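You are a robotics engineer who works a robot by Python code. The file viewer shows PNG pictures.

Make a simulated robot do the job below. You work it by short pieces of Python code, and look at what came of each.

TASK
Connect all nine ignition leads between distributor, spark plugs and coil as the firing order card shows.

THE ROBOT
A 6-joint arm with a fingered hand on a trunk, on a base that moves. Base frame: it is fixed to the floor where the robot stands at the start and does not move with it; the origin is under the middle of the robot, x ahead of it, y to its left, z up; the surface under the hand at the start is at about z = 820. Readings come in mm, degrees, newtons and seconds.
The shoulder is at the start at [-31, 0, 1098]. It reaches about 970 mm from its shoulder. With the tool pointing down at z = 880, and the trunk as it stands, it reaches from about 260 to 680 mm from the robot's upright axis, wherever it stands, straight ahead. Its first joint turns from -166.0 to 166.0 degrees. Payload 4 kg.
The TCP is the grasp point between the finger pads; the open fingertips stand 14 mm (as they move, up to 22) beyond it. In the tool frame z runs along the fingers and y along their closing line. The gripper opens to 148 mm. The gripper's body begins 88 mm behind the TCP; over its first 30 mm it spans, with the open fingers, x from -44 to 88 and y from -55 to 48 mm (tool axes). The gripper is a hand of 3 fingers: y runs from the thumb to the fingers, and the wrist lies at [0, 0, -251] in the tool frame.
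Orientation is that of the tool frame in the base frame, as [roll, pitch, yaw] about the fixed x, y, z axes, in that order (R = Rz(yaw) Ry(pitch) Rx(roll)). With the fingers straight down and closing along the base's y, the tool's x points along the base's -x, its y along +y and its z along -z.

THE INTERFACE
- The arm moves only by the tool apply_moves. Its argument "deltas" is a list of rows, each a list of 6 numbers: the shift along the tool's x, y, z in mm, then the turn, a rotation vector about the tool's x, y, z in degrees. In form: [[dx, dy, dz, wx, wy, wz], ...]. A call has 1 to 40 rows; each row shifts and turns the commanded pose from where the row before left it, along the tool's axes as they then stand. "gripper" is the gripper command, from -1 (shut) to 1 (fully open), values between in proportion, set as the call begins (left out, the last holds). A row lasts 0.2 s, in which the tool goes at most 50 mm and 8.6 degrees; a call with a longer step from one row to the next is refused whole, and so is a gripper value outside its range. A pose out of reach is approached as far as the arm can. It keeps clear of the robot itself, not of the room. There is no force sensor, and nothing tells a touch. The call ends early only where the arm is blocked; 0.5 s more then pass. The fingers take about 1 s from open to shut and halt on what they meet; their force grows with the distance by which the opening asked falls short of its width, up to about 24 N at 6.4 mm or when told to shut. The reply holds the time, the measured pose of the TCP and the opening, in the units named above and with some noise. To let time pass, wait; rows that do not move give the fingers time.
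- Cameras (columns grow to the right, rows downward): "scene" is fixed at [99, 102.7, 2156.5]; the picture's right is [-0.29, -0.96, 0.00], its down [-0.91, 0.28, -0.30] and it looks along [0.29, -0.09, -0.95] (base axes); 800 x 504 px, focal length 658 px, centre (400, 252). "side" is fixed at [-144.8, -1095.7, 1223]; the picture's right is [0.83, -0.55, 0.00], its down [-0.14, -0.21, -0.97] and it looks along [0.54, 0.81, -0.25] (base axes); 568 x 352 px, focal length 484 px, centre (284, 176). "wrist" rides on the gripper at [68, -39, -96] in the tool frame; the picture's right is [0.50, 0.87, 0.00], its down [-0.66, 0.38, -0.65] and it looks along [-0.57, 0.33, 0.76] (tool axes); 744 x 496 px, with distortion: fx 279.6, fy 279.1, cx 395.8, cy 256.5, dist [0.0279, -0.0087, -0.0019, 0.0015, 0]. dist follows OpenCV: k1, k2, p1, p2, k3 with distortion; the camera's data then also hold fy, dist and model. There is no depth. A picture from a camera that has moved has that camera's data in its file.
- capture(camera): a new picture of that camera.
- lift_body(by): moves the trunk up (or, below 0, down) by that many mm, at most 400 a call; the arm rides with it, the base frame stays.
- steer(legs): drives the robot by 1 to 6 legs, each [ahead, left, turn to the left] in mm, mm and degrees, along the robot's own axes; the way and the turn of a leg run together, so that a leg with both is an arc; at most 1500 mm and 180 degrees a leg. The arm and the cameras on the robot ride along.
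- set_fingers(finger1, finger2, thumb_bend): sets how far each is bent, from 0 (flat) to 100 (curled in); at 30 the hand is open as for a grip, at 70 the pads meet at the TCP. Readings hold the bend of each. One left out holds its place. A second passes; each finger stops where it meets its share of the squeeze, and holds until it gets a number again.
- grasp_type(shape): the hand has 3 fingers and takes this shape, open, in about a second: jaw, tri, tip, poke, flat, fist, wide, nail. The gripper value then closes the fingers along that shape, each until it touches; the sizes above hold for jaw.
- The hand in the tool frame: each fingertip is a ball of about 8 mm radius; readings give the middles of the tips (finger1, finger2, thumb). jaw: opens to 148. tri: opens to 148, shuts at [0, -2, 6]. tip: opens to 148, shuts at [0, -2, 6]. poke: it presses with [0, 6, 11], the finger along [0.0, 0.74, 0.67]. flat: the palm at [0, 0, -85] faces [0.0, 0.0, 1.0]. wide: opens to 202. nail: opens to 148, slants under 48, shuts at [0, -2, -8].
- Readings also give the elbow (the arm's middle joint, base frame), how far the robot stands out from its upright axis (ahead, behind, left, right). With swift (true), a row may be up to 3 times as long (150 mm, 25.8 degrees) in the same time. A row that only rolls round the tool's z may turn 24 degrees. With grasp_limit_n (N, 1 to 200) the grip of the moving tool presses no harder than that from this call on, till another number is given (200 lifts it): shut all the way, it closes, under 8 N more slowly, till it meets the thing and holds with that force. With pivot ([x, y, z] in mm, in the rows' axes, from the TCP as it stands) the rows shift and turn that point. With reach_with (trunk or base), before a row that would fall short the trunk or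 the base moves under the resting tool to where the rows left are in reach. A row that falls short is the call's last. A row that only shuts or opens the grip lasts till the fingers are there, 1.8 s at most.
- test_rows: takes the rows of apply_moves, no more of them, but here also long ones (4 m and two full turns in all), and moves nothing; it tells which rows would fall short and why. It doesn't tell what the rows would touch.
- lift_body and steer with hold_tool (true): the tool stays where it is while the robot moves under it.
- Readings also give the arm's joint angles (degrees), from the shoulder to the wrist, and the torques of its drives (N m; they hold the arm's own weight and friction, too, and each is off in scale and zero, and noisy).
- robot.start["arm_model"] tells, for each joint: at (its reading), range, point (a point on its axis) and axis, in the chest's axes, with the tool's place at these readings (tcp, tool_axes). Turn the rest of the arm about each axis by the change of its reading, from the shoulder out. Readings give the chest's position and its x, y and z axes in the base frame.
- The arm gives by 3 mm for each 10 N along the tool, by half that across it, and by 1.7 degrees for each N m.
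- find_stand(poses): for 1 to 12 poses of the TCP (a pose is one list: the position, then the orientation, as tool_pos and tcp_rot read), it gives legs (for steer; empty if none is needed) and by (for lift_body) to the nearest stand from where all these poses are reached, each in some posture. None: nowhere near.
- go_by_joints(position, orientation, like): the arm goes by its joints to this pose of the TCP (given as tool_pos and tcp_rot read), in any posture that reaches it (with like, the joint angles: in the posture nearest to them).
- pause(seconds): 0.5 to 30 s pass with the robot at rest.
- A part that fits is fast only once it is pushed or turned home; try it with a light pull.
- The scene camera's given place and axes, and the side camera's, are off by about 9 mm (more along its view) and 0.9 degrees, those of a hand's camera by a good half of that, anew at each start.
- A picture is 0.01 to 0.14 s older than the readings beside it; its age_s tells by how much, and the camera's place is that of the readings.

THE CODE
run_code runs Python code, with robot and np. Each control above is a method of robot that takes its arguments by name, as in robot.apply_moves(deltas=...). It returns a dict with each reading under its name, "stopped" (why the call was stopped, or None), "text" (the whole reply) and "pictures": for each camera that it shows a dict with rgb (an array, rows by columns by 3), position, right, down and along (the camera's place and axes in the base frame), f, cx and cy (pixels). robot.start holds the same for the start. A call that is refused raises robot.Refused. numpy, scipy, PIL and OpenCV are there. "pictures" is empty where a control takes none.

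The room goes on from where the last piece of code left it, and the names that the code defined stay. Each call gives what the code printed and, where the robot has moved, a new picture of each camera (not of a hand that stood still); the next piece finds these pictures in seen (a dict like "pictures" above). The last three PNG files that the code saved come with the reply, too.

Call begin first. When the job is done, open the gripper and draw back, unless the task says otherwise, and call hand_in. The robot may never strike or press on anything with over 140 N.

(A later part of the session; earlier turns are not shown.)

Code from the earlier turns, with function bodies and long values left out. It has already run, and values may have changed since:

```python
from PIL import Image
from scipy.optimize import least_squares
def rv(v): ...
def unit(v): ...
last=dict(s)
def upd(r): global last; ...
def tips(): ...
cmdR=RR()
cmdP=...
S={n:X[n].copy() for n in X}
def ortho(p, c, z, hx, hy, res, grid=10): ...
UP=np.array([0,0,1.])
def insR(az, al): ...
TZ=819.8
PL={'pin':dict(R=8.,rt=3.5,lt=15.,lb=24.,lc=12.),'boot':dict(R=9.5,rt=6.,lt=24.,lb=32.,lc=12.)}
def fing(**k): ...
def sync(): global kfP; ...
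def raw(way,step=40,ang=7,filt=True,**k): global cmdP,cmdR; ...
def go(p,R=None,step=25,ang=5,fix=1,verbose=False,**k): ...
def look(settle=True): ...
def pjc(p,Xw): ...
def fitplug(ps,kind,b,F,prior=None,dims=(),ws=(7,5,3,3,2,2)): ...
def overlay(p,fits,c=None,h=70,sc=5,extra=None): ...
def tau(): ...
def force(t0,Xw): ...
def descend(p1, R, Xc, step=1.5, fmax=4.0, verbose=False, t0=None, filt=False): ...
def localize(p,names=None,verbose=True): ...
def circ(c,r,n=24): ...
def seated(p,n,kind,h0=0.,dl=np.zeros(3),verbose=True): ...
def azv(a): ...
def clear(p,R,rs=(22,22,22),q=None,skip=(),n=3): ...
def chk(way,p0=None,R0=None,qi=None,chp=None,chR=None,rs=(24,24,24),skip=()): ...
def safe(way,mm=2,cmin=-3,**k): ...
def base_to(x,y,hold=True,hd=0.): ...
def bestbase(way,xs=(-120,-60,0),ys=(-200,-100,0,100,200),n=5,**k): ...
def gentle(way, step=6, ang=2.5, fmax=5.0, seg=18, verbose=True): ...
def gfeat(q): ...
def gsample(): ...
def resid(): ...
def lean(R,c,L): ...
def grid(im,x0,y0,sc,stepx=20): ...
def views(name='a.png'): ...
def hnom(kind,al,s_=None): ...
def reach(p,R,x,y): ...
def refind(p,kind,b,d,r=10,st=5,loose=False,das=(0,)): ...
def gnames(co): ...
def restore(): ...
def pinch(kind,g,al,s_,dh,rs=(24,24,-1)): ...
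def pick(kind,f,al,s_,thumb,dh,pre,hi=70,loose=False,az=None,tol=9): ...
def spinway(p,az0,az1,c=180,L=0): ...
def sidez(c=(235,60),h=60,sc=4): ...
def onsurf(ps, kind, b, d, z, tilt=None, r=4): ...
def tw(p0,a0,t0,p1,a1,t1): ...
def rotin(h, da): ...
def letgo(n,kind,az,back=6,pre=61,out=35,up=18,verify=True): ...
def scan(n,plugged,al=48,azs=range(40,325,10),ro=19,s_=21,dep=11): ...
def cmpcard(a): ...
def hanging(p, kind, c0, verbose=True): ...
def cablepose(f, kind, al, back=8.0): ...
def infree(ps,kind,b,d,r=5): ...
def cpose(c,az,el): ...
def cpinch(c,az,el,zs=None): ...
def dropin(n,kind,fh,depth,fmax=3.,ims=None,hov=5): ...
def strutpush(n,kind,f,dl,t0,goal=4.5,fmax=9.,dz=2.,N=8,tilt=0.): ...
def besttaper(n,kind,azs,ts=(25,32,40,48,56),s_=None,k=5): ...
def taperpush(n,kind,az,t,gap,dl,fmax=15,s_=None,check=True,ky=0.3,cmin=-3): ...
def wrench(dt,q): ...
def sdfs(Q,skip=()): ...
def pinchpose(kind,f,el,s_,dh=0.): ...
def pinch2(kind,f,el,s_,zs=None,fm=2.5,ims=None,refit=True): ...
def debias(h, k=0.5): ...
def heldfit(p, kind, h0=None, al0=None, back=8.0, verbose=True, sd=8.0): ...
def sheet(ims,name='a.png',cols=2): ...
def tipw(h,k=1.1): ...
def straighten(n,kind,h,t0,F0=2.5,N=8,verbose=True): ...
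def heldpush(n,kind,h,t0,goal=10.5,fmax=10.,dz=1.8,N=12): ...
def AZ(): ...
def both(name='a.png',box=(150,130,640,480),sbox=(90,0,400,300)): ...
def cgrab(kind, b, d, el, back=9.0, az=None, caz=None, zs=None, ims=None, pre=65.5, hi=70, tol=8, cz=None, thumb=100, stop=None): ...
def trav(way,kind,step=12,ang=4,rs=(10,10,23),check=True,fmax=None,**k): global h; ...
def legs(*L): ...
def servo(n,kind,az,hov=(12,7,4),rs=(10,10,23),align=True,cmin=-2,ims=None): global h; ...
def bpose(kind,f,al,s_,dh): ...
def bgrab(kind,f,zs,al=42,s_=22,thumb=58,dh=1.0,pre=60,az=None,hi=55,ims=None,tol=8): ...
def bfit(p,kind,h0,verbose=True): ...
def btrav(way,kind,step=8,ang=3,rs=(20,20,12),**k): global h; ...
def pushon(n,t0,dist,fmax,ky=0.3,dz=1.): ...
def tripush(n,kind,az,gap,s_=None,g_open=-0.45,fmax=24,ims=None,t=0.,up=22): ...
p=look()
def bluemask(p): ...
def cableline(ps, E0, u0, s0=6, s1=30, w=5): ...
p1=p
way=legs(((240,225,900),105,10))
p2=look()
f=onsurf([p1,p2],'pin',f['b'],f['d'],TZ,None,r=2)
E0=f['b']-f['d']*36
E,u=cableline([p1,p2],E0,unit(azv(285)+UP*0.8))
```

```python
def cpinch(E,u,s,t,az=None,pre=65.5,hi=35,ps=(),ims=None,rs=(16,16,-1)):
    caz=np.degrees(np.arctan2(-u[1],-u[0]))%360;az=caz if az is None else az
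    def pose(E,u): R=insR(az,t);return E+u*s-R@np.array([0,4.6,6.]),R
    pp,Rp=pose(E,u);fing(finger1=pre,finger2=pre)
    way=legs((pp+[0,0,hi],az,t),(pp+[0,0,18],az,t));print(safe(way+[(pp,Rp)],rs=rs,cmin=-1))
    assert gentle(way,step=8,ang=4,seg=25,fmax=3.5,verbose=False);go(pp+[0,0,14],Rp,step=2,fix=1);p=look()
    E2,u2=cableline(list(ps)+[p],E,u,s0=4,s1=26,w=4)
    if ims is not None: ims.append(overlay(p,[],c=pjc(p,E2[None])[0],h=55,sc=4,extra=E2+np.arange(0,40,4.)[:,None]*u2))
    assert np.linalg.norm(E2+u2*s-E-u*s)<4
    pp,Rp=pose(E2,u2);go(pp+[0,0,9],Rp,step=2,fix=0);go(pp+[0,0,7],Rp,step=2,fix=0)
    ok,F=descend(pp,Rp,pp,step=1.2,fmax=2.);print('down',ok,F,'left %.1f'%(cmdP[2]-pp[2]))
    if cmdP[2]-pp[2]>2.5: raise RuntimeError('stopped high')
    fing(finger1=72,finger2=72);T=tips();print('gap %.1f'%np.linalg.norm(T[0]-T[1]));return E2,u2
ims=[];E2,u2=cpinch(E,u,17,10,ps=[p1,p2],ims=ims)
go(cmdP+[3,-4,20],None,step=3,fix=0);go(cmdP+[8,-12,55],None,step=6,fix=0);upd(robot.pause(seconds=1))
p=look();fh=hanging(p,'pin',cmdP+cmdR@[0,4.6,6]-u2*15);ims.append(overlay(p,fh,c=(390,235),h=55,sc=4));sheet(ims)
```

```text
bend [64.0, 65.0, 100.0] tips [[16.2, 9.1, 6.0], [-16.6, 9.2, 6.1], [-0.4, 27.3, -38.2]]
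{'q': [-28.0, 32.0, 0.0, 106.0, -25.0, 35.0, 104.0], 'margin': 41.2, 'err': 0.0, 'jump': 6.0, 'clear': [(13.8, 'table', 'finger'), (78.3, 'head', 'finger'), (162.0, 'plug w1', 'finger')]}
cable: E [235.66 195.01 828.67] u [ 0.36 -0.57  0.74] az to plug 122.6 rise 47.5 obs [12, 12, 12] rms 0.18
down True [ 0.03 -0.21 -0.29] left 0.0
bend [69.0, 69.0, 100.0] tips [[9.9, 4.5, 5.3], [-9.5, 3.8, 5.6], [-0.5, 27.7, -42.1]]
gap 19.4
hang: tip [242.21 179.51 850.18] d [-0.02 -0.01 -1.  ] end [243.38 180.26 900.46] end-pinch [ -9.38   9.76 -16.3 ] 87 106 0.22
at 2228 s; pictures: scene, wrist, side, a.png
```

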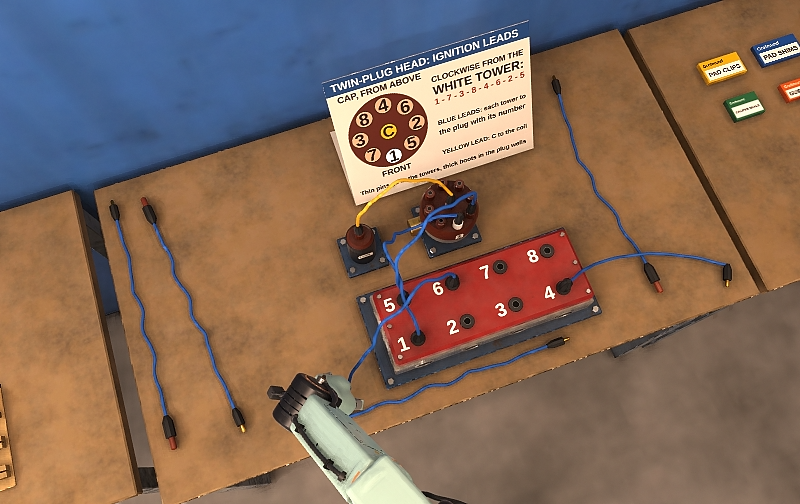

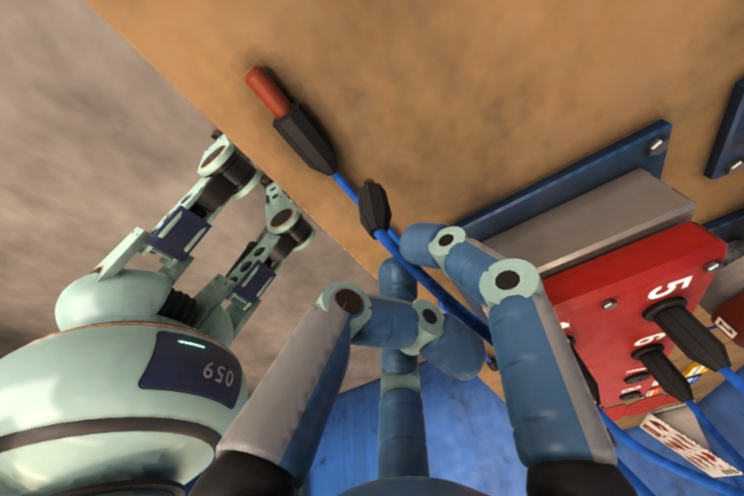

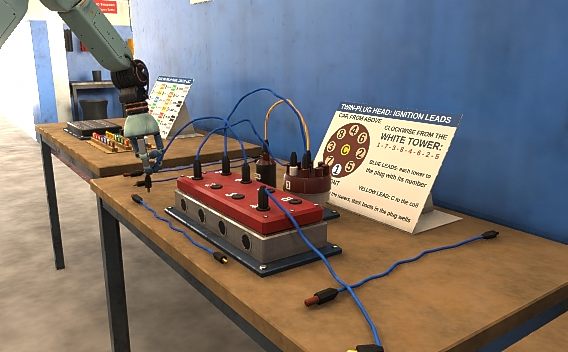

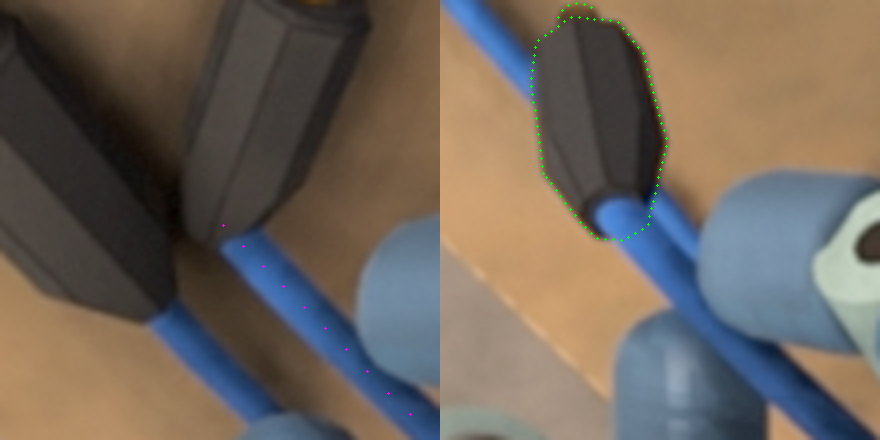

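```python
W=S['w6']
def orb(W,a,r,z): return np.r_[W[:2]+azv(a)[:2]*r,z]
L=[(orb(W,122,270,1010),123,10),(orb(W,150,235,1080),150,10),(orb(W,180,225,1100),180,10),(orb(W,210,225,1100),210,10),(orb(W,240,230,1100),240,10),(orb(W,270,235,1100),268,12)]
way=legs(*L);print(bestbase(way,xs=(-200,-280,-350),ys=(-250,-150,-50,50),n=5))
def towerscan(n,azs,ts,bases,s_=30.5):
    for az in azs:
        row=[]
        for t in ts:
            Rr=insR(az,t);pp=S[n]+[0,0,s_-3]-Rr@np.array([0,5.,9.])
            c=min(clear(pp+[0,0,z],Rr,(15,15,-1),None,('plug '+n,),1)[0] for z in (0,8,25))
            m_=max(((reach(pp,Rr,x,y) or [-1])[0],x,y) for x,y in bases);row.append('t%d %.0f %s/%s m%d@%d,%d'%(t,c[0],c[1],c[2],*m_))
        print(az,' | '.join(row))
towerscan('T6',(270,285,300,315),(15,25,35),[(0,-300),(0,-400),(0,-500)])
```

```text
[(27, -200, -250, [12.0, 37.0, 0.0, 48.0, 14.0, 88.0, -101.0]), (17, -200, -150, [21.0, 46.0, 0.0, 31.0, 15.0, 98.0, -108.0]), (-83, -280, -250, [11.0, 52.0, 0.0, 22.0, 13.0, 98.0, -97.0]), (-85, -280, 50, [35.0, 52.0, 0.0, 21.0, 15.0, 99.0, -93.0]), (-87, -350, 50, [31.0, 55.0, 0.0, 15.0, 14.0, 99.0, -79.0])]
270 t15 11 plug TC/finger m50@0,-300 | t25 15 plug TC/finger m53@0,-400 | t35 19 plug TC/finger m56@0,-500
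285 t15 18 plug TC/finger m44@0,-300 | t25 21 plug T5/finger m42@0,-400 | t35 22 plug TC/finger m41@0,-500
300 t15 22 plug T5/finger m37@0,-300 | t25 24 towers/finger m30@0,-400 | t35 24 towers/finger m23@0,-400
315 t15 23 towers/finger m31@0,-300 | t25 24 towers/finger m18@0,-300 | t35 24 towers/finger m-1@0,-300
at 2228 s; pictures: none, as the robot has not moved
```

```python
def pinchstate(kind='pin',verbose=True):
    global fh
    p=look();mid=cmdP+cmdR@((p['tips'][0]+p['tips'][1])/2);c0=cmdP+cmdR@fh['eT'] if 'eT' in fh else fh['end']
    g=hanging(p,kind,c0,verbose=False);g['eT']=cmdR.T@(g['end']-cmdP);v=cmdR.T@(g['end']-mid)
    if verbose: print('az %.0f'%AZ(),'al %.0f yaw %.0f len %.1f'%(np.degrees(np.arctan2(-v[1],v[2])),np.degrees(np.arcsin(v[0]/np.linalg.norm(v))),np.linalg.norm(v)),'d',g['d'][:2].round(2),g['n'],'gap %.1f'%np.linalg.norm(p['tips'][0]-p['tips'][1]),'res %.1f'%resid())
    if g['n']>=40: fh=g
    return p,g
fh['eT']=cmdR.T@(fh['end']-cmdP)
go(cmdP+[5,-20,50],None,step=8,fix=0);base_to(-200,-200)
way=legs(*L[:4]);print(safe(way,rs=(10,10,-1)))
for w in way:
    go(*w,step=10,ang=3,fix=0);p,g=pinchstate()
    if np.linalg.norm(tips()[0]-tips()[1])<16.5: break
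```

```text
base [-201.6, -196.3, -0.1] None []
{'q': [5.0, -3.0, 0.0, 111.0, 8.0, 55.0, -39.0], 'margin': 31.9, 'err': 0.0, 'jump': 12.3, 'clear': [(96.5, 'head', 'finger'), (114.3, 'plug w1', 'finger'), (158.3, 'table', 'finger')]}
az 123 al 46 yaw -4 len 21.8 d [0.02 0.04] 99 gap 17.4 res 0.3
az 150 al 49 yaw -6 len 20.9 d [-0.03 -0.06] 86 gap 18.3 res 0.2
az 180 al 52 yaw -4 len 20.9 d [ 0.01 -0.03] 76 gap 18.3 res 0.2
az 210 al 51 yaw -6 len 21.3 d [-0.02 -0.01] 86 gap 18.3 res 0.0
at 2256 s; pictures: scene, wrist, side
```

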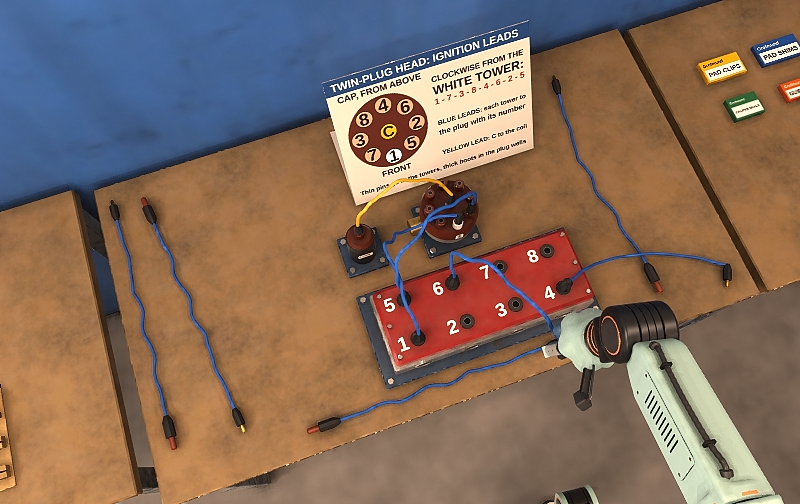

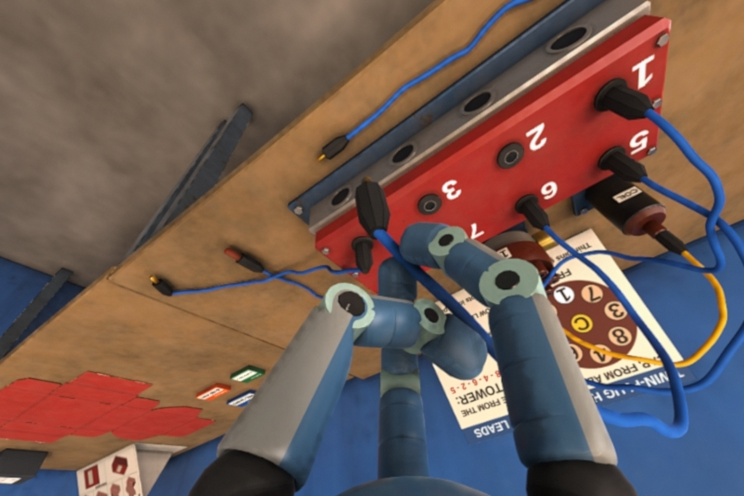

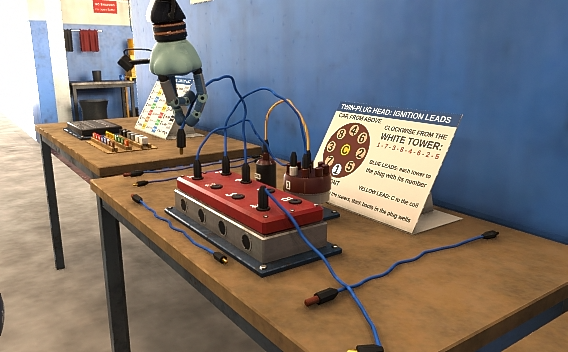

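```python
def carry(*L,step=10,ang=3,fmax=None,rs=(10,10,-1),kind='pin',**k):
    way=legs(*L);print(safe(way,rs=rs,**k))
    for w in way:
        if fmax is None: go(*w,step=step,ang=ang,fix=0)
        else: assert gentle([w],step=step,ang=ang,fmax=fmax,seg=25,verbose=False)
        p,g=pinchstate(kind)
        assert np.linalg.norm(tips()[0]-tips()[1])>16.3,'cable lost'
    return p,g
carry(L[4]);base_to(-120,-380);carry(L[5]);base_to(-10,-400)
p,g=carry(((495,-305,1085),283,22),((560,-245,1055),291,30),fmax=3.5)
```

```text
{'q': [16.0, 13.0, 0.0, 89.0, 13.0, 68.0, -81.0], 'margin': 40.9, 'err': 0.0, 'jump': 11.8, 'clear': [(111.5, 'plug w4', 'finger'), (166.0, 'head', 'finger'), (230.4, 'plug w6', 'finger')]}
az 225 al 48 yaw -7 len 21.9 d [0.03 0.02] 69 gap 18.3 res 0.2
az 240 al 52 yaw -6 len 21.5 d [-0.03 -0.07] 90 gap 18.3 res 0.1
base [-120.2, -378.5, 0.1] None []
{'q': [0.0, 19.0, 0.0, 80.0, 13.0, 73.0, -92.0], 'margin': 42.4, 'err': 0.0, 'jump': 6.7, 'clear': [(108.5, 'plug w4', 'finger'), (166.2, 'head', 'finger'), (198.0, 'plug T5', 'finger')]}
az 268 al 52 yaw -8 len 22.1 d [-0.03 -0.  ] 86 gap 18.3 res 0.1
base [-10.4, -403.8, -0.4] None []
{'q': [-4.0, 39.0, 0.0, 57.0, 28.0, 86.0, -112.0], 'margin': 29.0, 'err': 0.0, 'jump': 7.3, 'clear': [(79.3, 'plug T5', 'finger'), (97.9, 'plug TC', 'finger'), (99.6, 'towers', 'finger')]}
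az 283 al 66 yaw -2 len 20.5 d [ 0.1  -0.03] 88 gap 18.3 res 0.3
az 291 al 60 yaw -6 len 20.9 d [-0.01  0.  ] 114 gap 18.3 res 0.3
at 2297 s; pictures: scene, wrist, side
```

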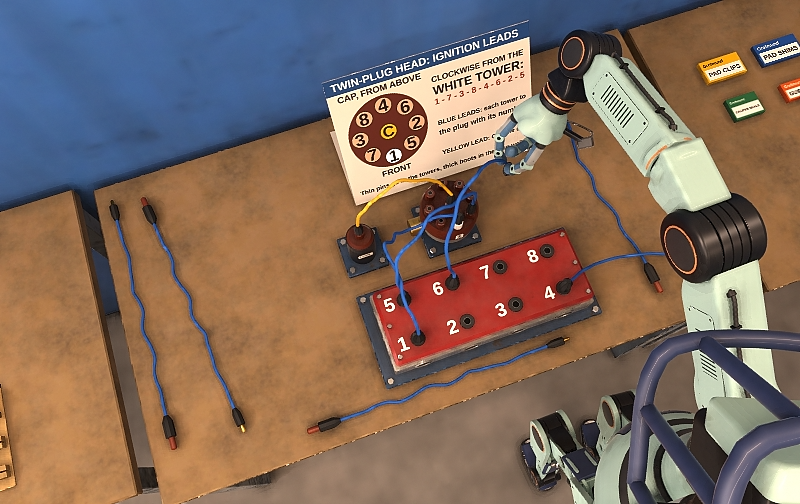

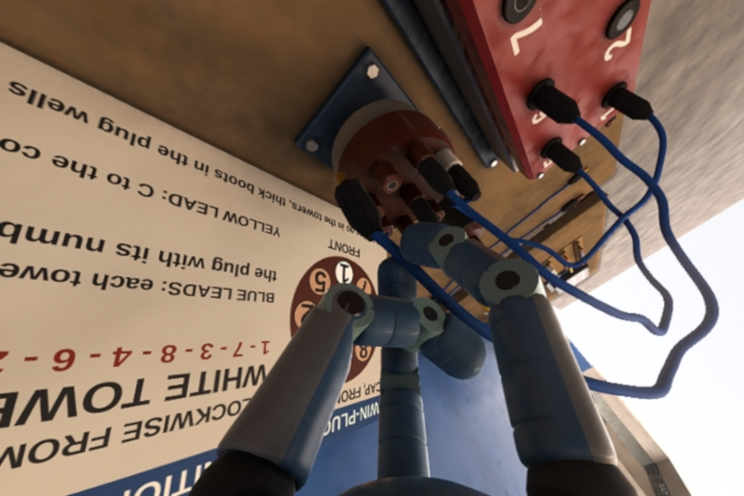

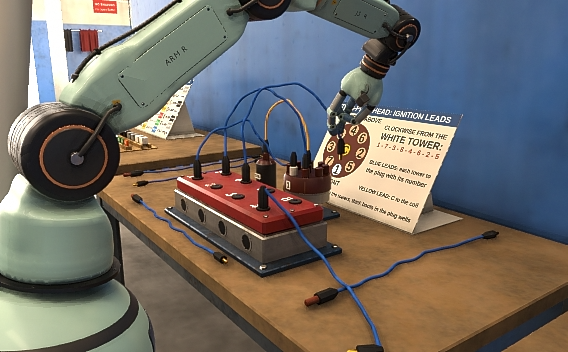

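```python
n='T6';off=fh['tip']-cmdP
p,g=carry((S[n]+[0,-25,26]-off,291,30),(S[n]+[0,0,18]-off,291,30),step=5,fmax=3.5)
upd(robot.pause(seconds=1.5));p,g=pinchstate();fh['dl']=localize(p)
ims=[];f,dl,t0=dropin(n,'pin',fh,9,ims=ims);sheet(ims)
```

```text
{'q': [-11.0, 47.0, 0.0, 43.0, 28.0, 88.0, -103.0], 'margin': 26.3, 'err': 0.0, 'jump': 5.0, 'clear': [(39.8, 'plug TC', 'finger'), (52.6, 'plug T5', 'finger'), (65.6, 'plug T1', 'finger')]}
az 291 al 55 yaw -9 len 21.5 d [-0.04 -0.02] 115 gap 18.3 res 0.4
az 292 al 52 yaw -10 len 21.8 d [-0.01  0.01] 108 gap 18.3 res 0.3
az 292 al 50 yaw -10 len 21.9 d [-0.01 -0.04] 112 gap 18.3 res 0.3
rings [('T2', [0.2, 0.9]), ('T6', [0.1, 0.8])] -> true minus believed [-0.1  -0.64 -0.28]
hang: tip [ 584.47 -167.11  961.11] d [-0.01 -0.   -1.  ] end [ 584.93 -166.97 1011.4 ] end-pinch [  6.43  -7.51 -19.05] 113 129 0.22
rings [('T2', [0.5, 0.8]), ('T6', [0.5, 0.8])] -> true minus believed [-0.41 -0.5  -0.35]
[  3.2   -2.31 -74.16] [  3.42  -2.4  -73.04]
-1.0:0.4 0.5:-0.3 2.0:-0.2 3.5:0.1 5.0:0.1 6.5:0.2 8.0:0.6 [-0.11 -0.11  0.58]
T6 gap 9.2 dir [-0.01  0.07 -1.  ] 85 125
at 2324 s; pictures: scene, wrist, side, a.png
```

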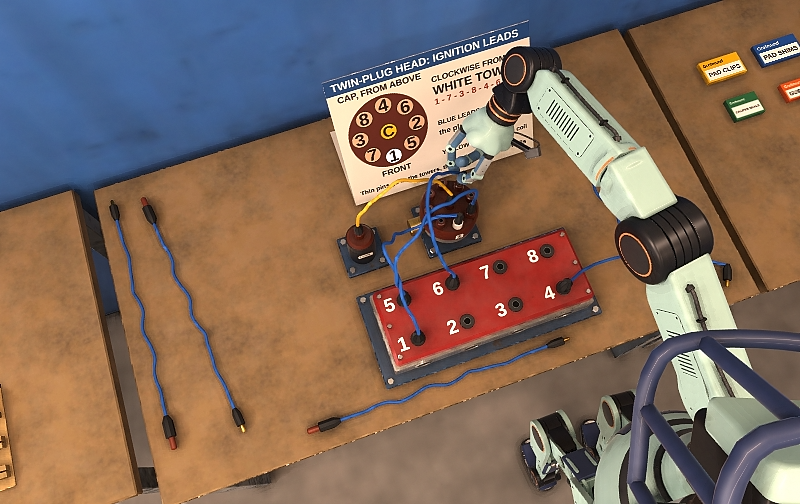

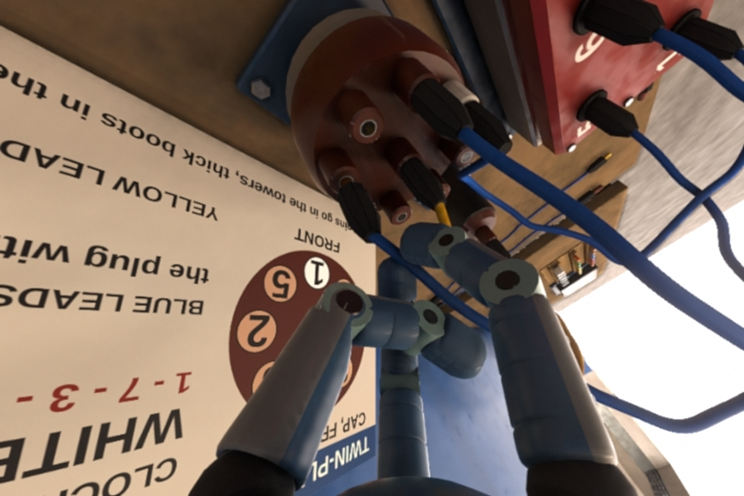

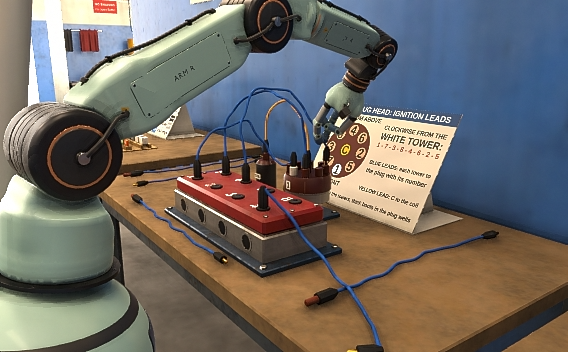

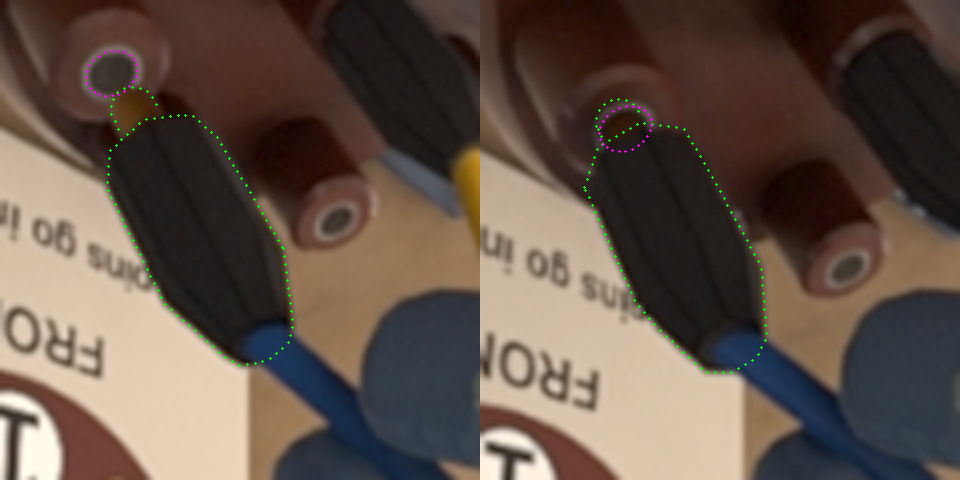

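```python
f,p=strutpush(n,'pin',f,dl,t0,goal=4.5,fmax=8,N=8);Image.fromarray(overlay(p,f,c=(375,215),h=60,sc=5,extra=circ(S[n]-dl,4))).save('a.png')
```

```text
err [-0.9  3.1] F [-0.2  0.1  0.3] gap 8.4 [0.01 0.02] 84 [[10.0, 3.0, 6.0], [-9.0, 4.0, 6.0]]
err [0.4 0.4] F [-0.1 -0.   0.4] gap 8.4 [-0.03  0.04] 107 [[10.0, 3.0, 6.0], [-9.0, 4.0, 6.0]]
err [-1.4  1.5] F [-0.3  0.1  0.8] gap 8.8 [-0.01  0.06] 100 [[10.0, 3.0, 6.0], [-9.0, 4.0, 6.0]]
err [-0.3  2.6] F [0.  0.2 0.4] gap 8.6 [0.01 0.04] 95 [[10.0, 3.0, 6.0], [-9.0, 4.0, 6.0]]
err [0.2 1.6] F [-0.  -0.1  0.8] gap 8.3 [-0.02  0.03] 98 [[10.0, 3.0, 6.0], [-9.0, 4.0, 6.0]]
err [-0.7  0.8] F [0.1 0.4 1.5] gap 8.9 [0.01 0.05] 99 [[10.0, 3.0, 6.0], [-9.0, 4.0, 6.0]]
err [0.2 1.7] F [ 0.  -0.   0.9] gap 8.1 [-0.01  0.01] 94 [[10.0, 3.0, 6.0], [-9.0, 4.0, 6.0]]
err [-0.1  0.3] F [0.1 0.1 0.9] gap 8.5 [0.02 0.02] 102 [[10.0, 3.0, 6.0], [-9.0, 4.0, 6.0]]
at 2335 s; pictures: scene, wrist, side, a.png
```

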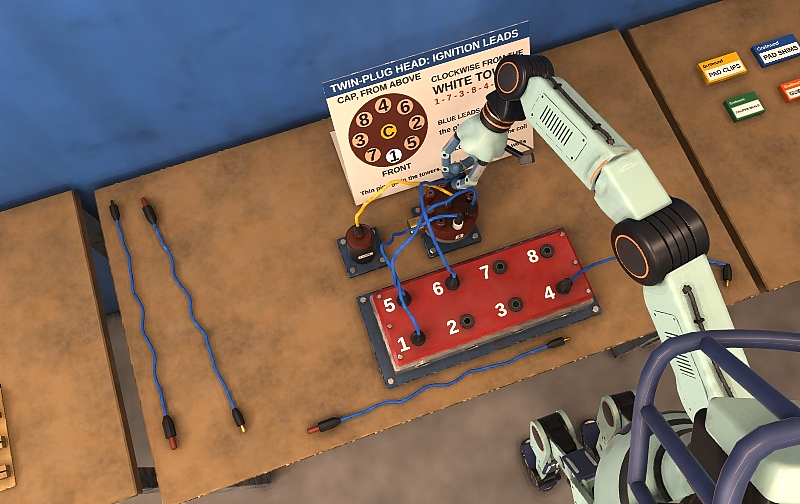

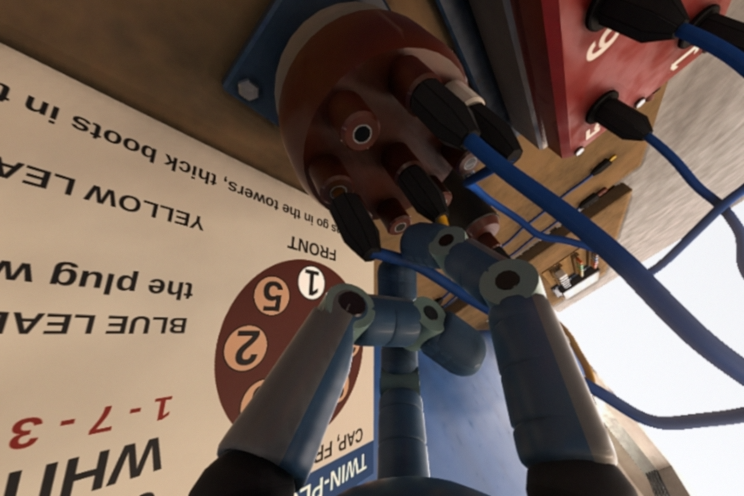

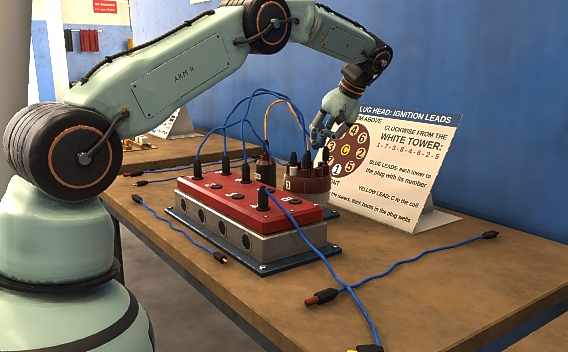

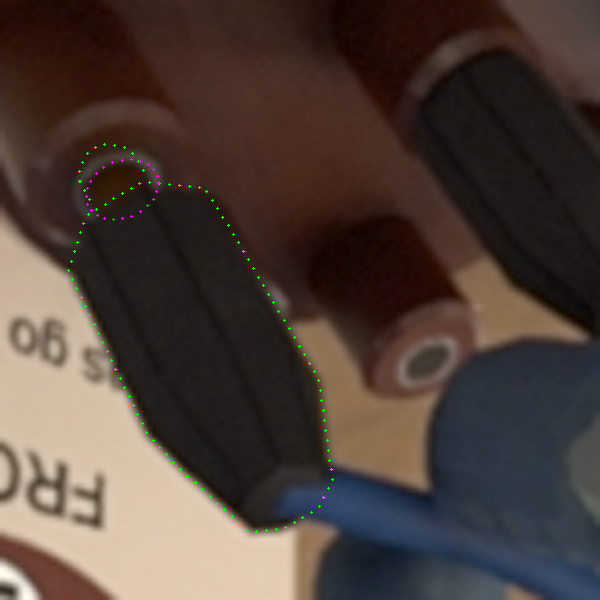

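```python
def leanfit(p,n,kind,f0,dl):
    c=S[n]-dl
    pr=lambda b,F:[*((b-F[:,2]*(b[2]-c[2])/F[2,2]-c)[:2]/0.5),*((F[:2,2]-f0['d'][:2])/0.15)]
    out=[];piv=c
    for w in ([0,0,0],[5,0,0],[-5,0,0],[0,5,0],[0,-5,0]):
        for dz in (0,-2):
            try: out.append(fitplug(p,kind,piv+rv(w)@(f0['b']-piv)+[0,0,dz],rv(w)@f0['F'],pr,ws=(6,4,3,2)))
            except Exception as e: pass
    return max(out,key=lambda f:f['n']-30*f['rms'])
def pinchW(): T=tips();return cmdP+cmdR@((T[0]+T[1])/2)
def rotabout(c,R1): return c+R1@cmdR.T@(cmdP-c)
def report(n,kind,f,dl,F):
    m=PL[kind];E=f['b']-f['d']*(m['lb']+m['lc']-2);v=E-pinchW()
    print('F',F.round(1),'gap %.1f'%(f['b'][2]-(S[n]-dl)[2]),'lean',(-f['d'][:2]).round(2),'stub',v.round(1),f['n'],'g %.1f'%np.linalg.norm(tips()[0]-tips()[1]));return E,v
c=pinchW();R1=insR(292,50);print(safe([(rotabout(c,R1),R1)],rs=(10,10,-1)))
for t_ in (37,44,50):
    R1=insR(292,t_);go(rotabout(c,R1),R1,step=1,ang=1.5,fix=0)
p=look();f=leanfit(p,n,'pin',f,dl);E,v=report(n,'pin',f,dl,np.zeros(3));t1=tau()
Image.fromarray(overlay(p,f,c=(365,235),h=60,sc=5,extra=circ(S[n]-dl,4))).save('a.png')
```

```text
{'q': [-6.0, 55.0, 0.0, 42.0, 46.0, 91.0, -113.0], 'margin': 23.8, 'err': 0.0, 'jump': 6.4, 'clear': [(7.5, 'plug TC', 'finger'), (28.5, 'plug T5', 'finger'), (41.1, 'towers', 'finger')]}
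F [0. 0. 0.] gap 9.2 lean [0.02 0.01] stub [  9.2 -17.8  -4.1] 123 g 18.3
at 2340 s; pictures: scene, wrist, side, a.png
```

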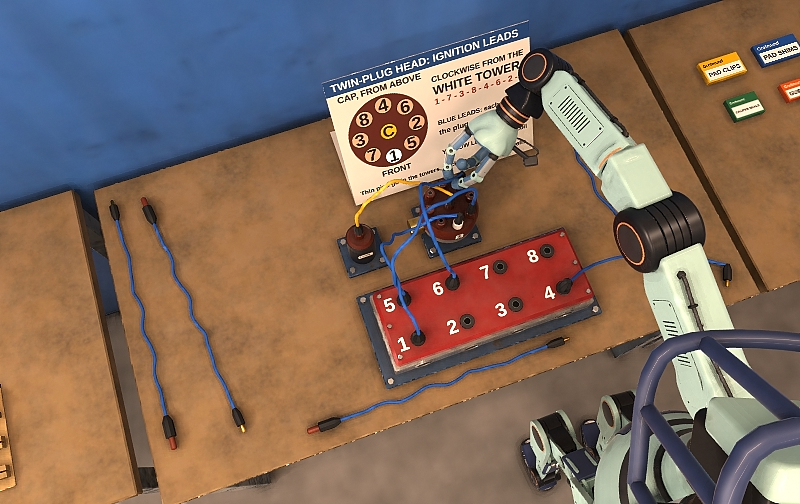

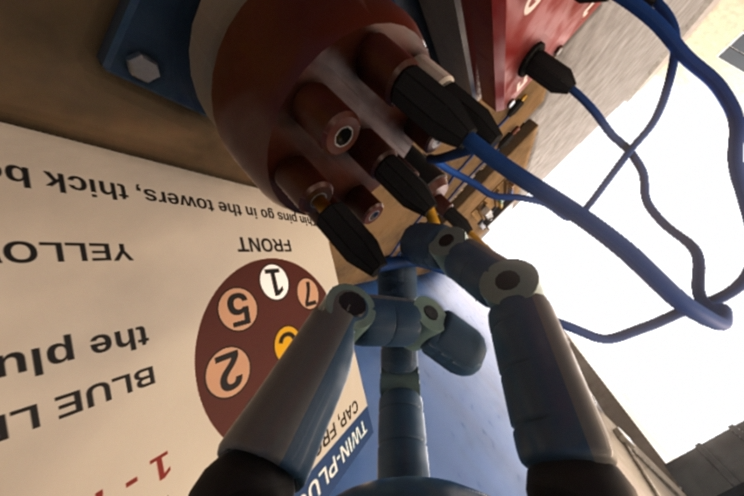

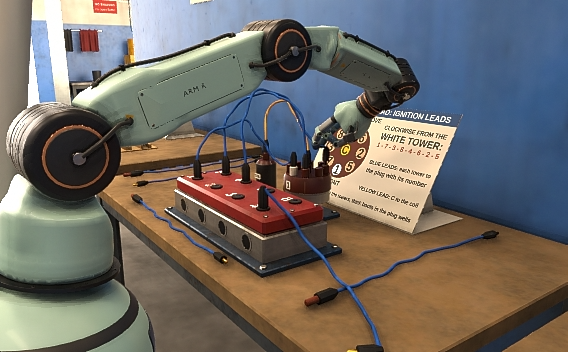

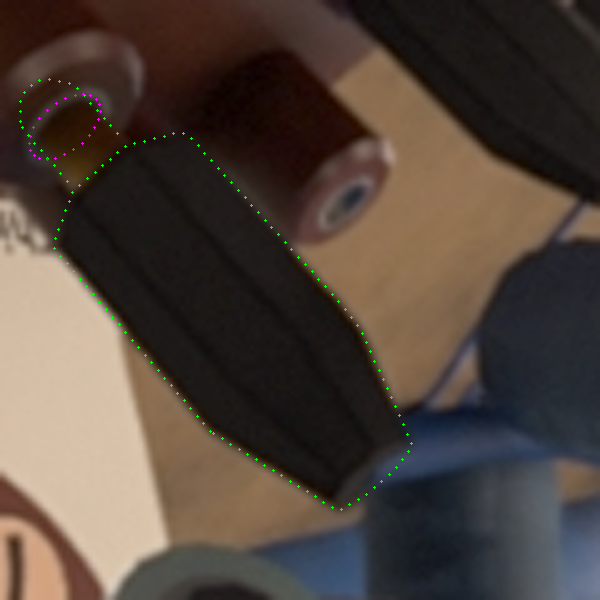

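```python
ims=[]
for b_ in (92,87,83):
    upd(robot.set_fingers(thumb_bend=b_));F=force(t1,E);p=look(False);f=leanfit(p,n,'pin',f,dl);print(b_,last['bend'],tips()[2]);E,v=report(n,'pin',f,dl,F)
    ims.append(overlay(p,f,c=(375,255),h=75,sc=3))
    if abs(F[2])>1.5 or f['n']<50: break
print('top in tool',cmdR.T@(E-cmdP));sheet(ims,cols=3)
```

```text
92 [69.0, 69.0, 95.0] [  0.   22.9 -28.5]
F [ 0.  -0.1  0.2] gap 9.3 lean [0.02 0.01] stub [  9.2 -17.9  -4.1] 124 g 18.3
87 [69.0, 69.0, 89.0] [ -0.1  19.4 -20.6]
F [ 0.1 -0.1  0.2] gap 9.3 lean [0.02 0.02] stub [  9.2 -17.8  -4.1] 122 g 18.3
83 [70.0, 70.0, 86.0] [  0.2  10.9 -20.1]
F [ 0.2 -1.6  2. ] gap 7.8 lean [0.05 0.04] stub [  8.5 -15.4  -4.3] 105 g 17.9
top in tool [ -2.27 -13.87  -5.41]
at 2344 s; pictures: scene, wrist, side, a.png
```

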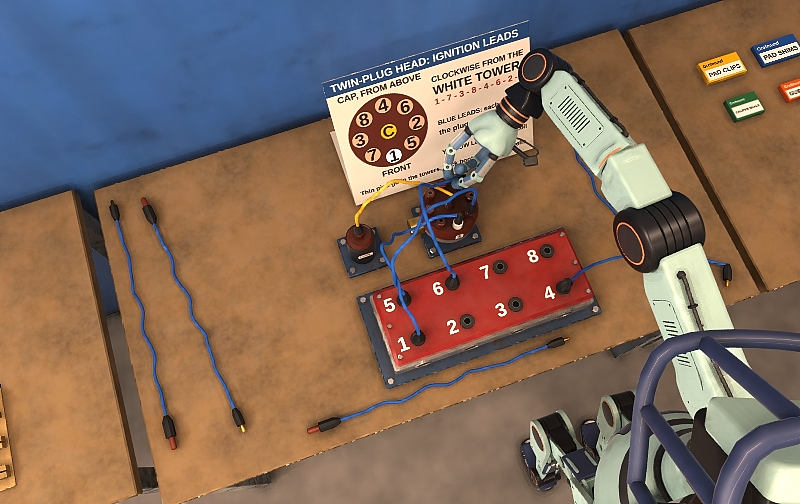

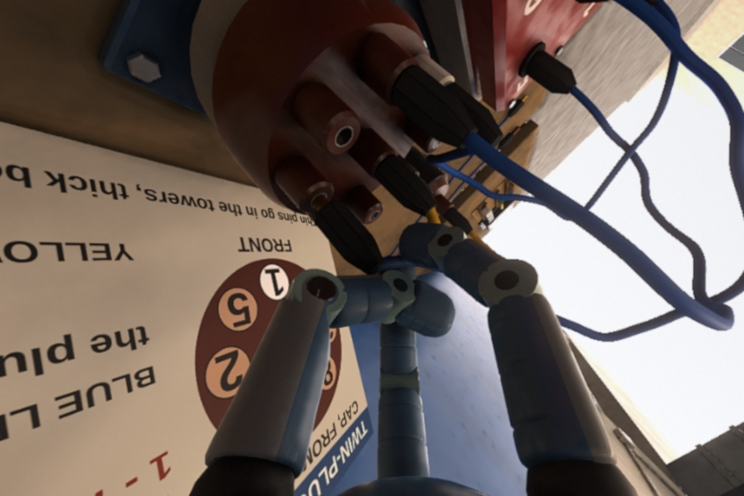

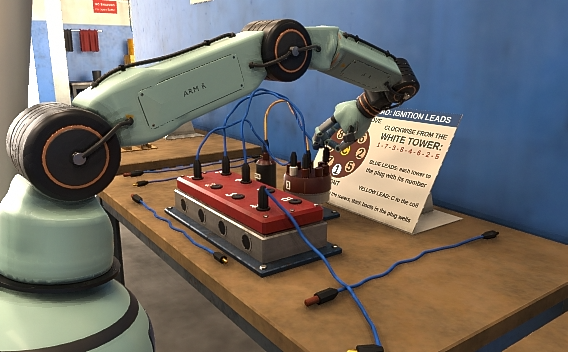

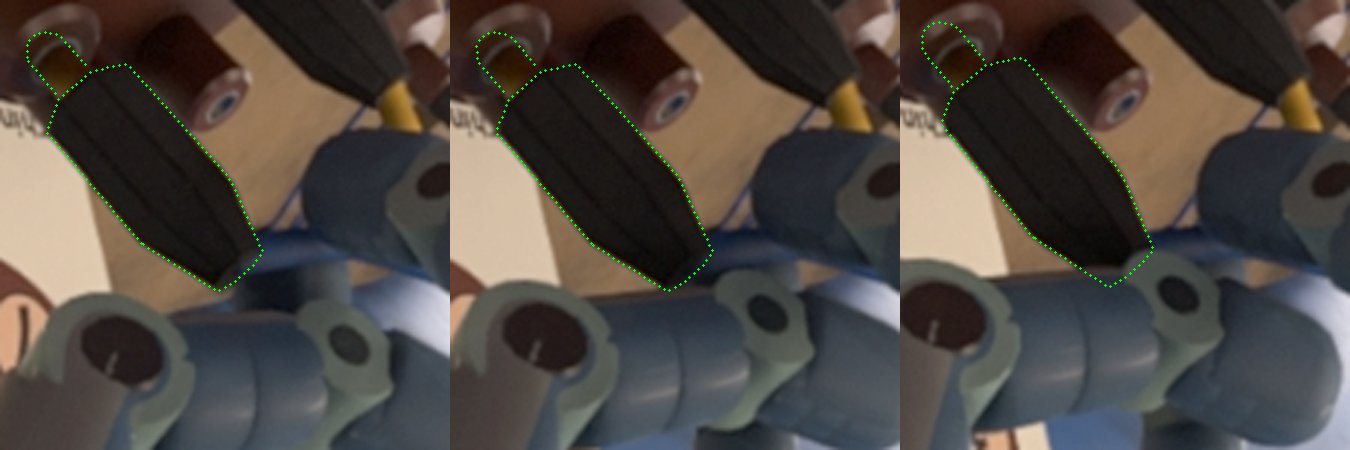

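```python
def knucklepush(n,kind,f,dl,t1,goal=4.3,fmax=8,N=8,dz=1.2):
    m=PL[kind];F=force(t1,S[n]+[0,0,40])
    for i in range(N):
        lat=np.clip(0.5*F[:2]*0.4+0.5*f['d'][:2]*40*0.6,-1.2,1.2)
        raw([(cmdP+np.r_[lat,-dz],None)],1.5,1,filt=False);F=force(t1,S[n]+[0,0,40]);p=look(False);f=leanfit(p,n,kind,f,dl);E,v=report(n,kind,f,dl,F)
        if f['b'][2]-(S[n]-dl)[2]<goal or F[2]>fmax or f['n']<50 or np.linalg.norm(f['d'][:2])>0.16 or np.linalg.norm(tips()[0]-tips()[1])<16.3: break
    return f,p
f,p=knucklepush(n,'pin',f,dl,t1);print(tips(),clear(cmdP,cmdR,(10,10,-1)))
Image.fromarray(overlay(p,f,c=(375,250),h=75,sc=4)).save('a.png')
```

```text
F [-0.1  0.2 -0. ] gap 6.3 lean [0.07 0.11] stub [ 10.8 -13.5  -6.4] 113 g 18.5
F [-0.   0.4  0.9] gap 6.4 lean [0.05 0.07] stub [ 10.5 -14.2  -4.9] 107 g 18.5
F [ 0.1 -0.7  6.3] gap 3.4 lean [ 0.04 -0.05] stub [ 11.  -15.5  -6.1] 99 g 17.7
[[  9.3   1.9   4.8]
 [ -8.4   1.7   5. ]
 [ -0.1  11.6 -20.6]] [(7.3, 'plug TC', 'finger'), (24.6, 'plug T5', 'finger'), (38.2, 'towers', 'finger')]
at 2346 s; pictures: scene, wrist, side, a.png
```

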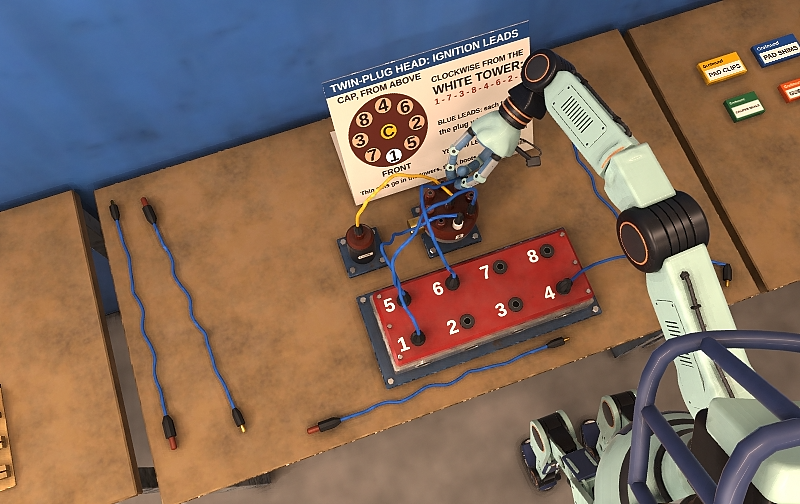

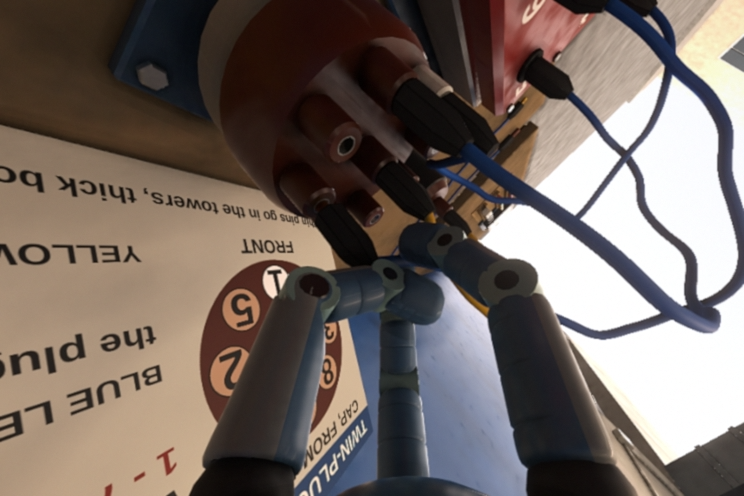

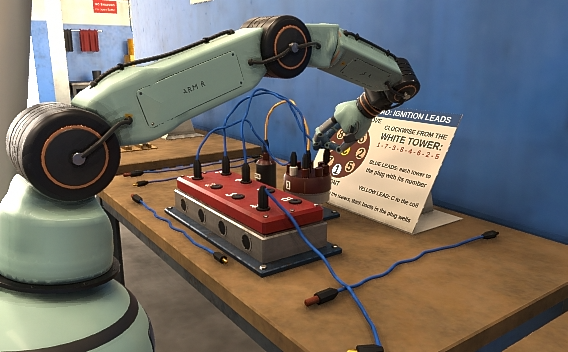

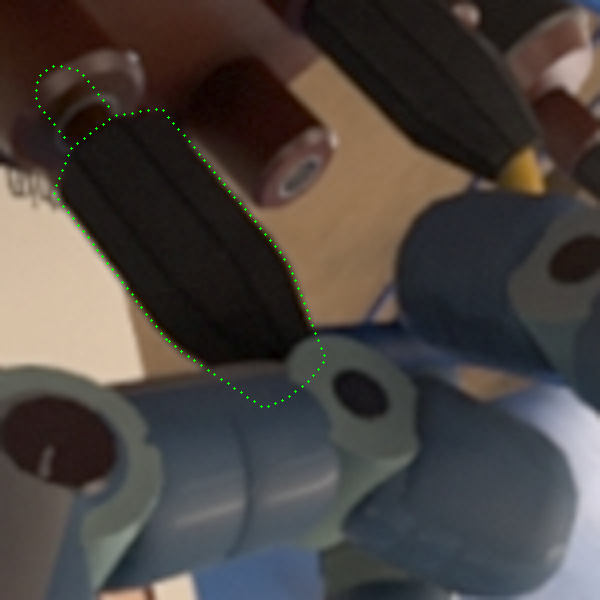

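```python
f,p=knucklepush(n,'pin',f,dl,t1,goal=-2.5,fmax=15,N=9,dz=1.0);print(tips(),clear(cmdP,cmdR,(10,10,-1)))
Image.fromarray(overlay(p,f,c=(375,250),h=75,sc=4)).save('a.png')
```

```text
F [ 0.2 -0.1  0.2] gap 6.5 lean [0.02 0.01] stub [ 10.8 -15.5  -2. ] 110 g 18.0
F [-0.6 -0.4  7.5] gap 2.4 lean [ 0.02 -0.05] stub [ 11.3 -17.4  -5. ] 97 g 18.4
F [-0.   0.5  5. ] gap 2.7 lean [0.03 0.05] stub [ 11.7 -14.7  -3.7] 91 g 18.4
F [0.4 0.5 0.9] gap 5.5 lean [0.01 0.02] stub [ 11.4 -15.8   0.2] 87 g 18.4
F [-0.4  3.   8.9] gap 0.6 lean [0.04 0.04] stub [ 12.9 -15.1  -3.8] 87 g 18.4
F [-1.1  1.6  9.6] gap -0.6 lean [0.01 0.01] stub [ 11.3 -16.5  -4. ] 75 g 18.4
F [0.  0.7 5.2] gap 0.2 lean [-0.04  0.02] stub [  9.9 -16.6  -3.1] 83 g 17.4
F [-1.3  2.6  6.5] gap 0.6 lean [ 0.02 -0.02] stub [ 10.8 -17.2  -0.8] 78 g 17.3
F [ 0.7  2.1 10.7] gap -1.9 lean [-0.   -0.01] stub [ 11.1 -18.2  -3.7] 91 g 18.0
[[  8.8   4.2   5.1]
 [ -9.2   4.2   6. ]
 [  0.8  14.4 -23. ]] [(5.0, 'plug TC', 'finger'), (19.1, 'plug T5', 'finger'), (29.7, 'towers', 'finger')]
at 2357 s; pictures: scene, wrist, side, a.png
```

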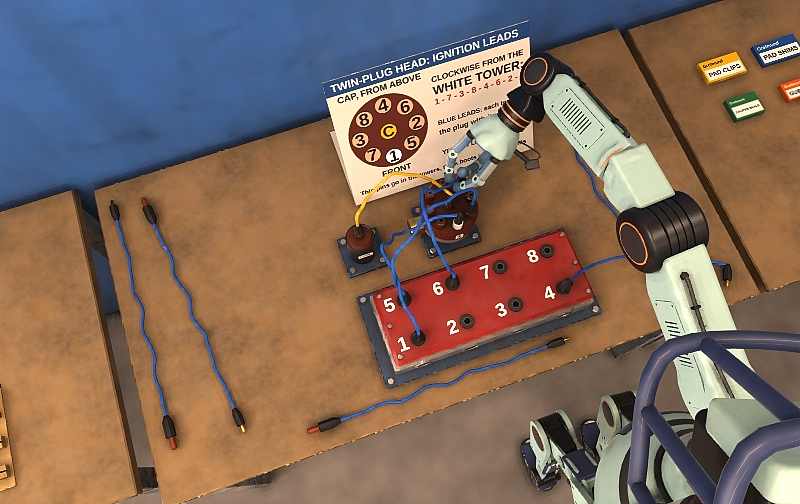

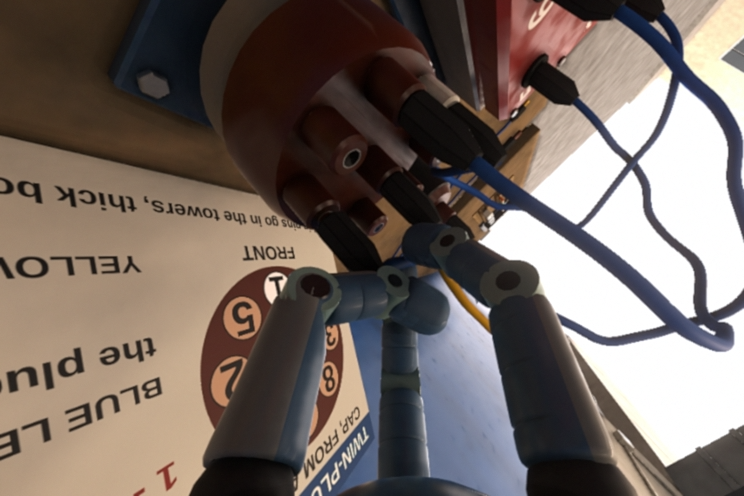

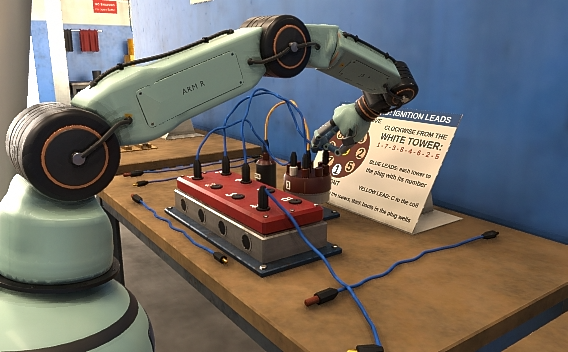

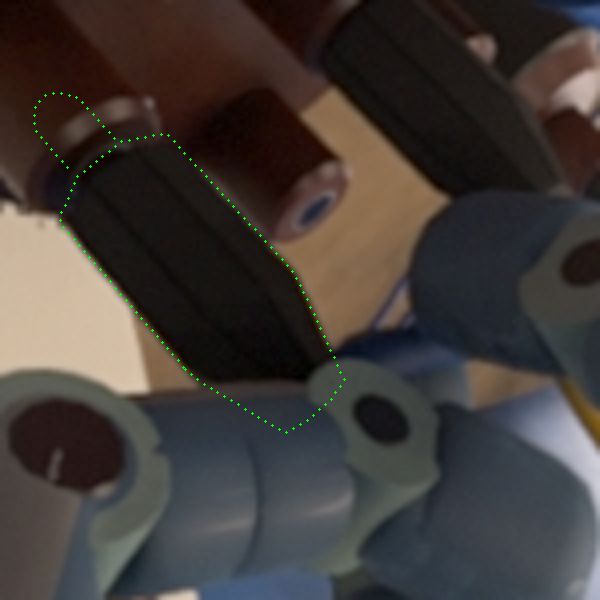

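```python
fing(thumb_bend=100);raw([(cmdP+[0,0,2],None)],1,1,filt=False);sync()
p=look();f=seated(p,n,'pin',1,dl);E,v=report(n,'pin',f,dl,force(t1,E));gap=f['b'][2]-(S[n]-dl)[2]
go(cmdP+[1.5,-2.5,6],None,step=1.5,fix=0);go(cmdP+[3,-5,5],None,step=1.5,fix=0);fing(finger1=64,finger2=64)
p=look();f=seated(p,n,'pin',gap,dl);ims=[overlay(p,f,c=(375,235),h=65,sc=4)];gap=f['b'][2]-(S[n]-dl)[2];assert gap<5 and f['n']>60
p=taperpush(n,'pin',291,35,max(gap,0),dl,fmax=16);f=seated(p,n,'pin',-3,dl);ims.append(overlay(p,f,c=(385,245),h=65,sc=4));sheet(ims)
```

```text
bend [69.0, 69.0, 100.0] tips [[8.8, 4.2, 5.1], [-9.2, 4.2, 6.0], [-0.5, 27.0, -42.5]]
T6 gap 3.9 dir [ 0.01  0.02 -1.  ] 99 174
F [-0.4 -0.   0.6] gap 3.9 lean [-0.01 -0.02] stub [ 10.6 -18.3   0.3] 99 g 18.0
bend [64.0, 64.0, 100.0] tips [[16.1, 7.9, 6.0], [-15.8, 10.6, 6.2], [0.3, 28.5, -38.9]]
T6 gap 4.0 dir [ 0.01 -0.   -1.  ] 84 163
{'q': [-8.0, 52.0, 0.0, 46.0, 33.0, 84.0, -110.0], 'margin': 26.9, 'err': 0.0, 'jump': 6.7, 'clear': [(18.4, 'plug TC', 'finger'), (21.0, 'towers', 'finger'), (24.8, 'plug T5', 'finger')]}
bend [66.0, 67.0, 100.0] tips [[12.1, 5.2, 9.8], [-11.2, 5.2, 8.3], [-0.7, 28.6, -37.5]]
1.5:5.3 3.0:7.1 4.5:8.8 6.0:9.4 7.5:8.1 9.0:7.7 10.5:9.6 12.0:11.5 13.5:13.0 15.0:14.7 16.5:16.8 [-0.85 -0.32 16.76] lat [-2.    2.48  0.  ] [[10.7, 6.7, 8.6], [-12.5, 7.0, 8.5], [0.0, 27.8, -39.5]]
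T6 gap -5.7 dir [ 0.04  0.01 -1.  ] 25 151
at 2375 s; pictures: scene, wrist, side, a.png
```

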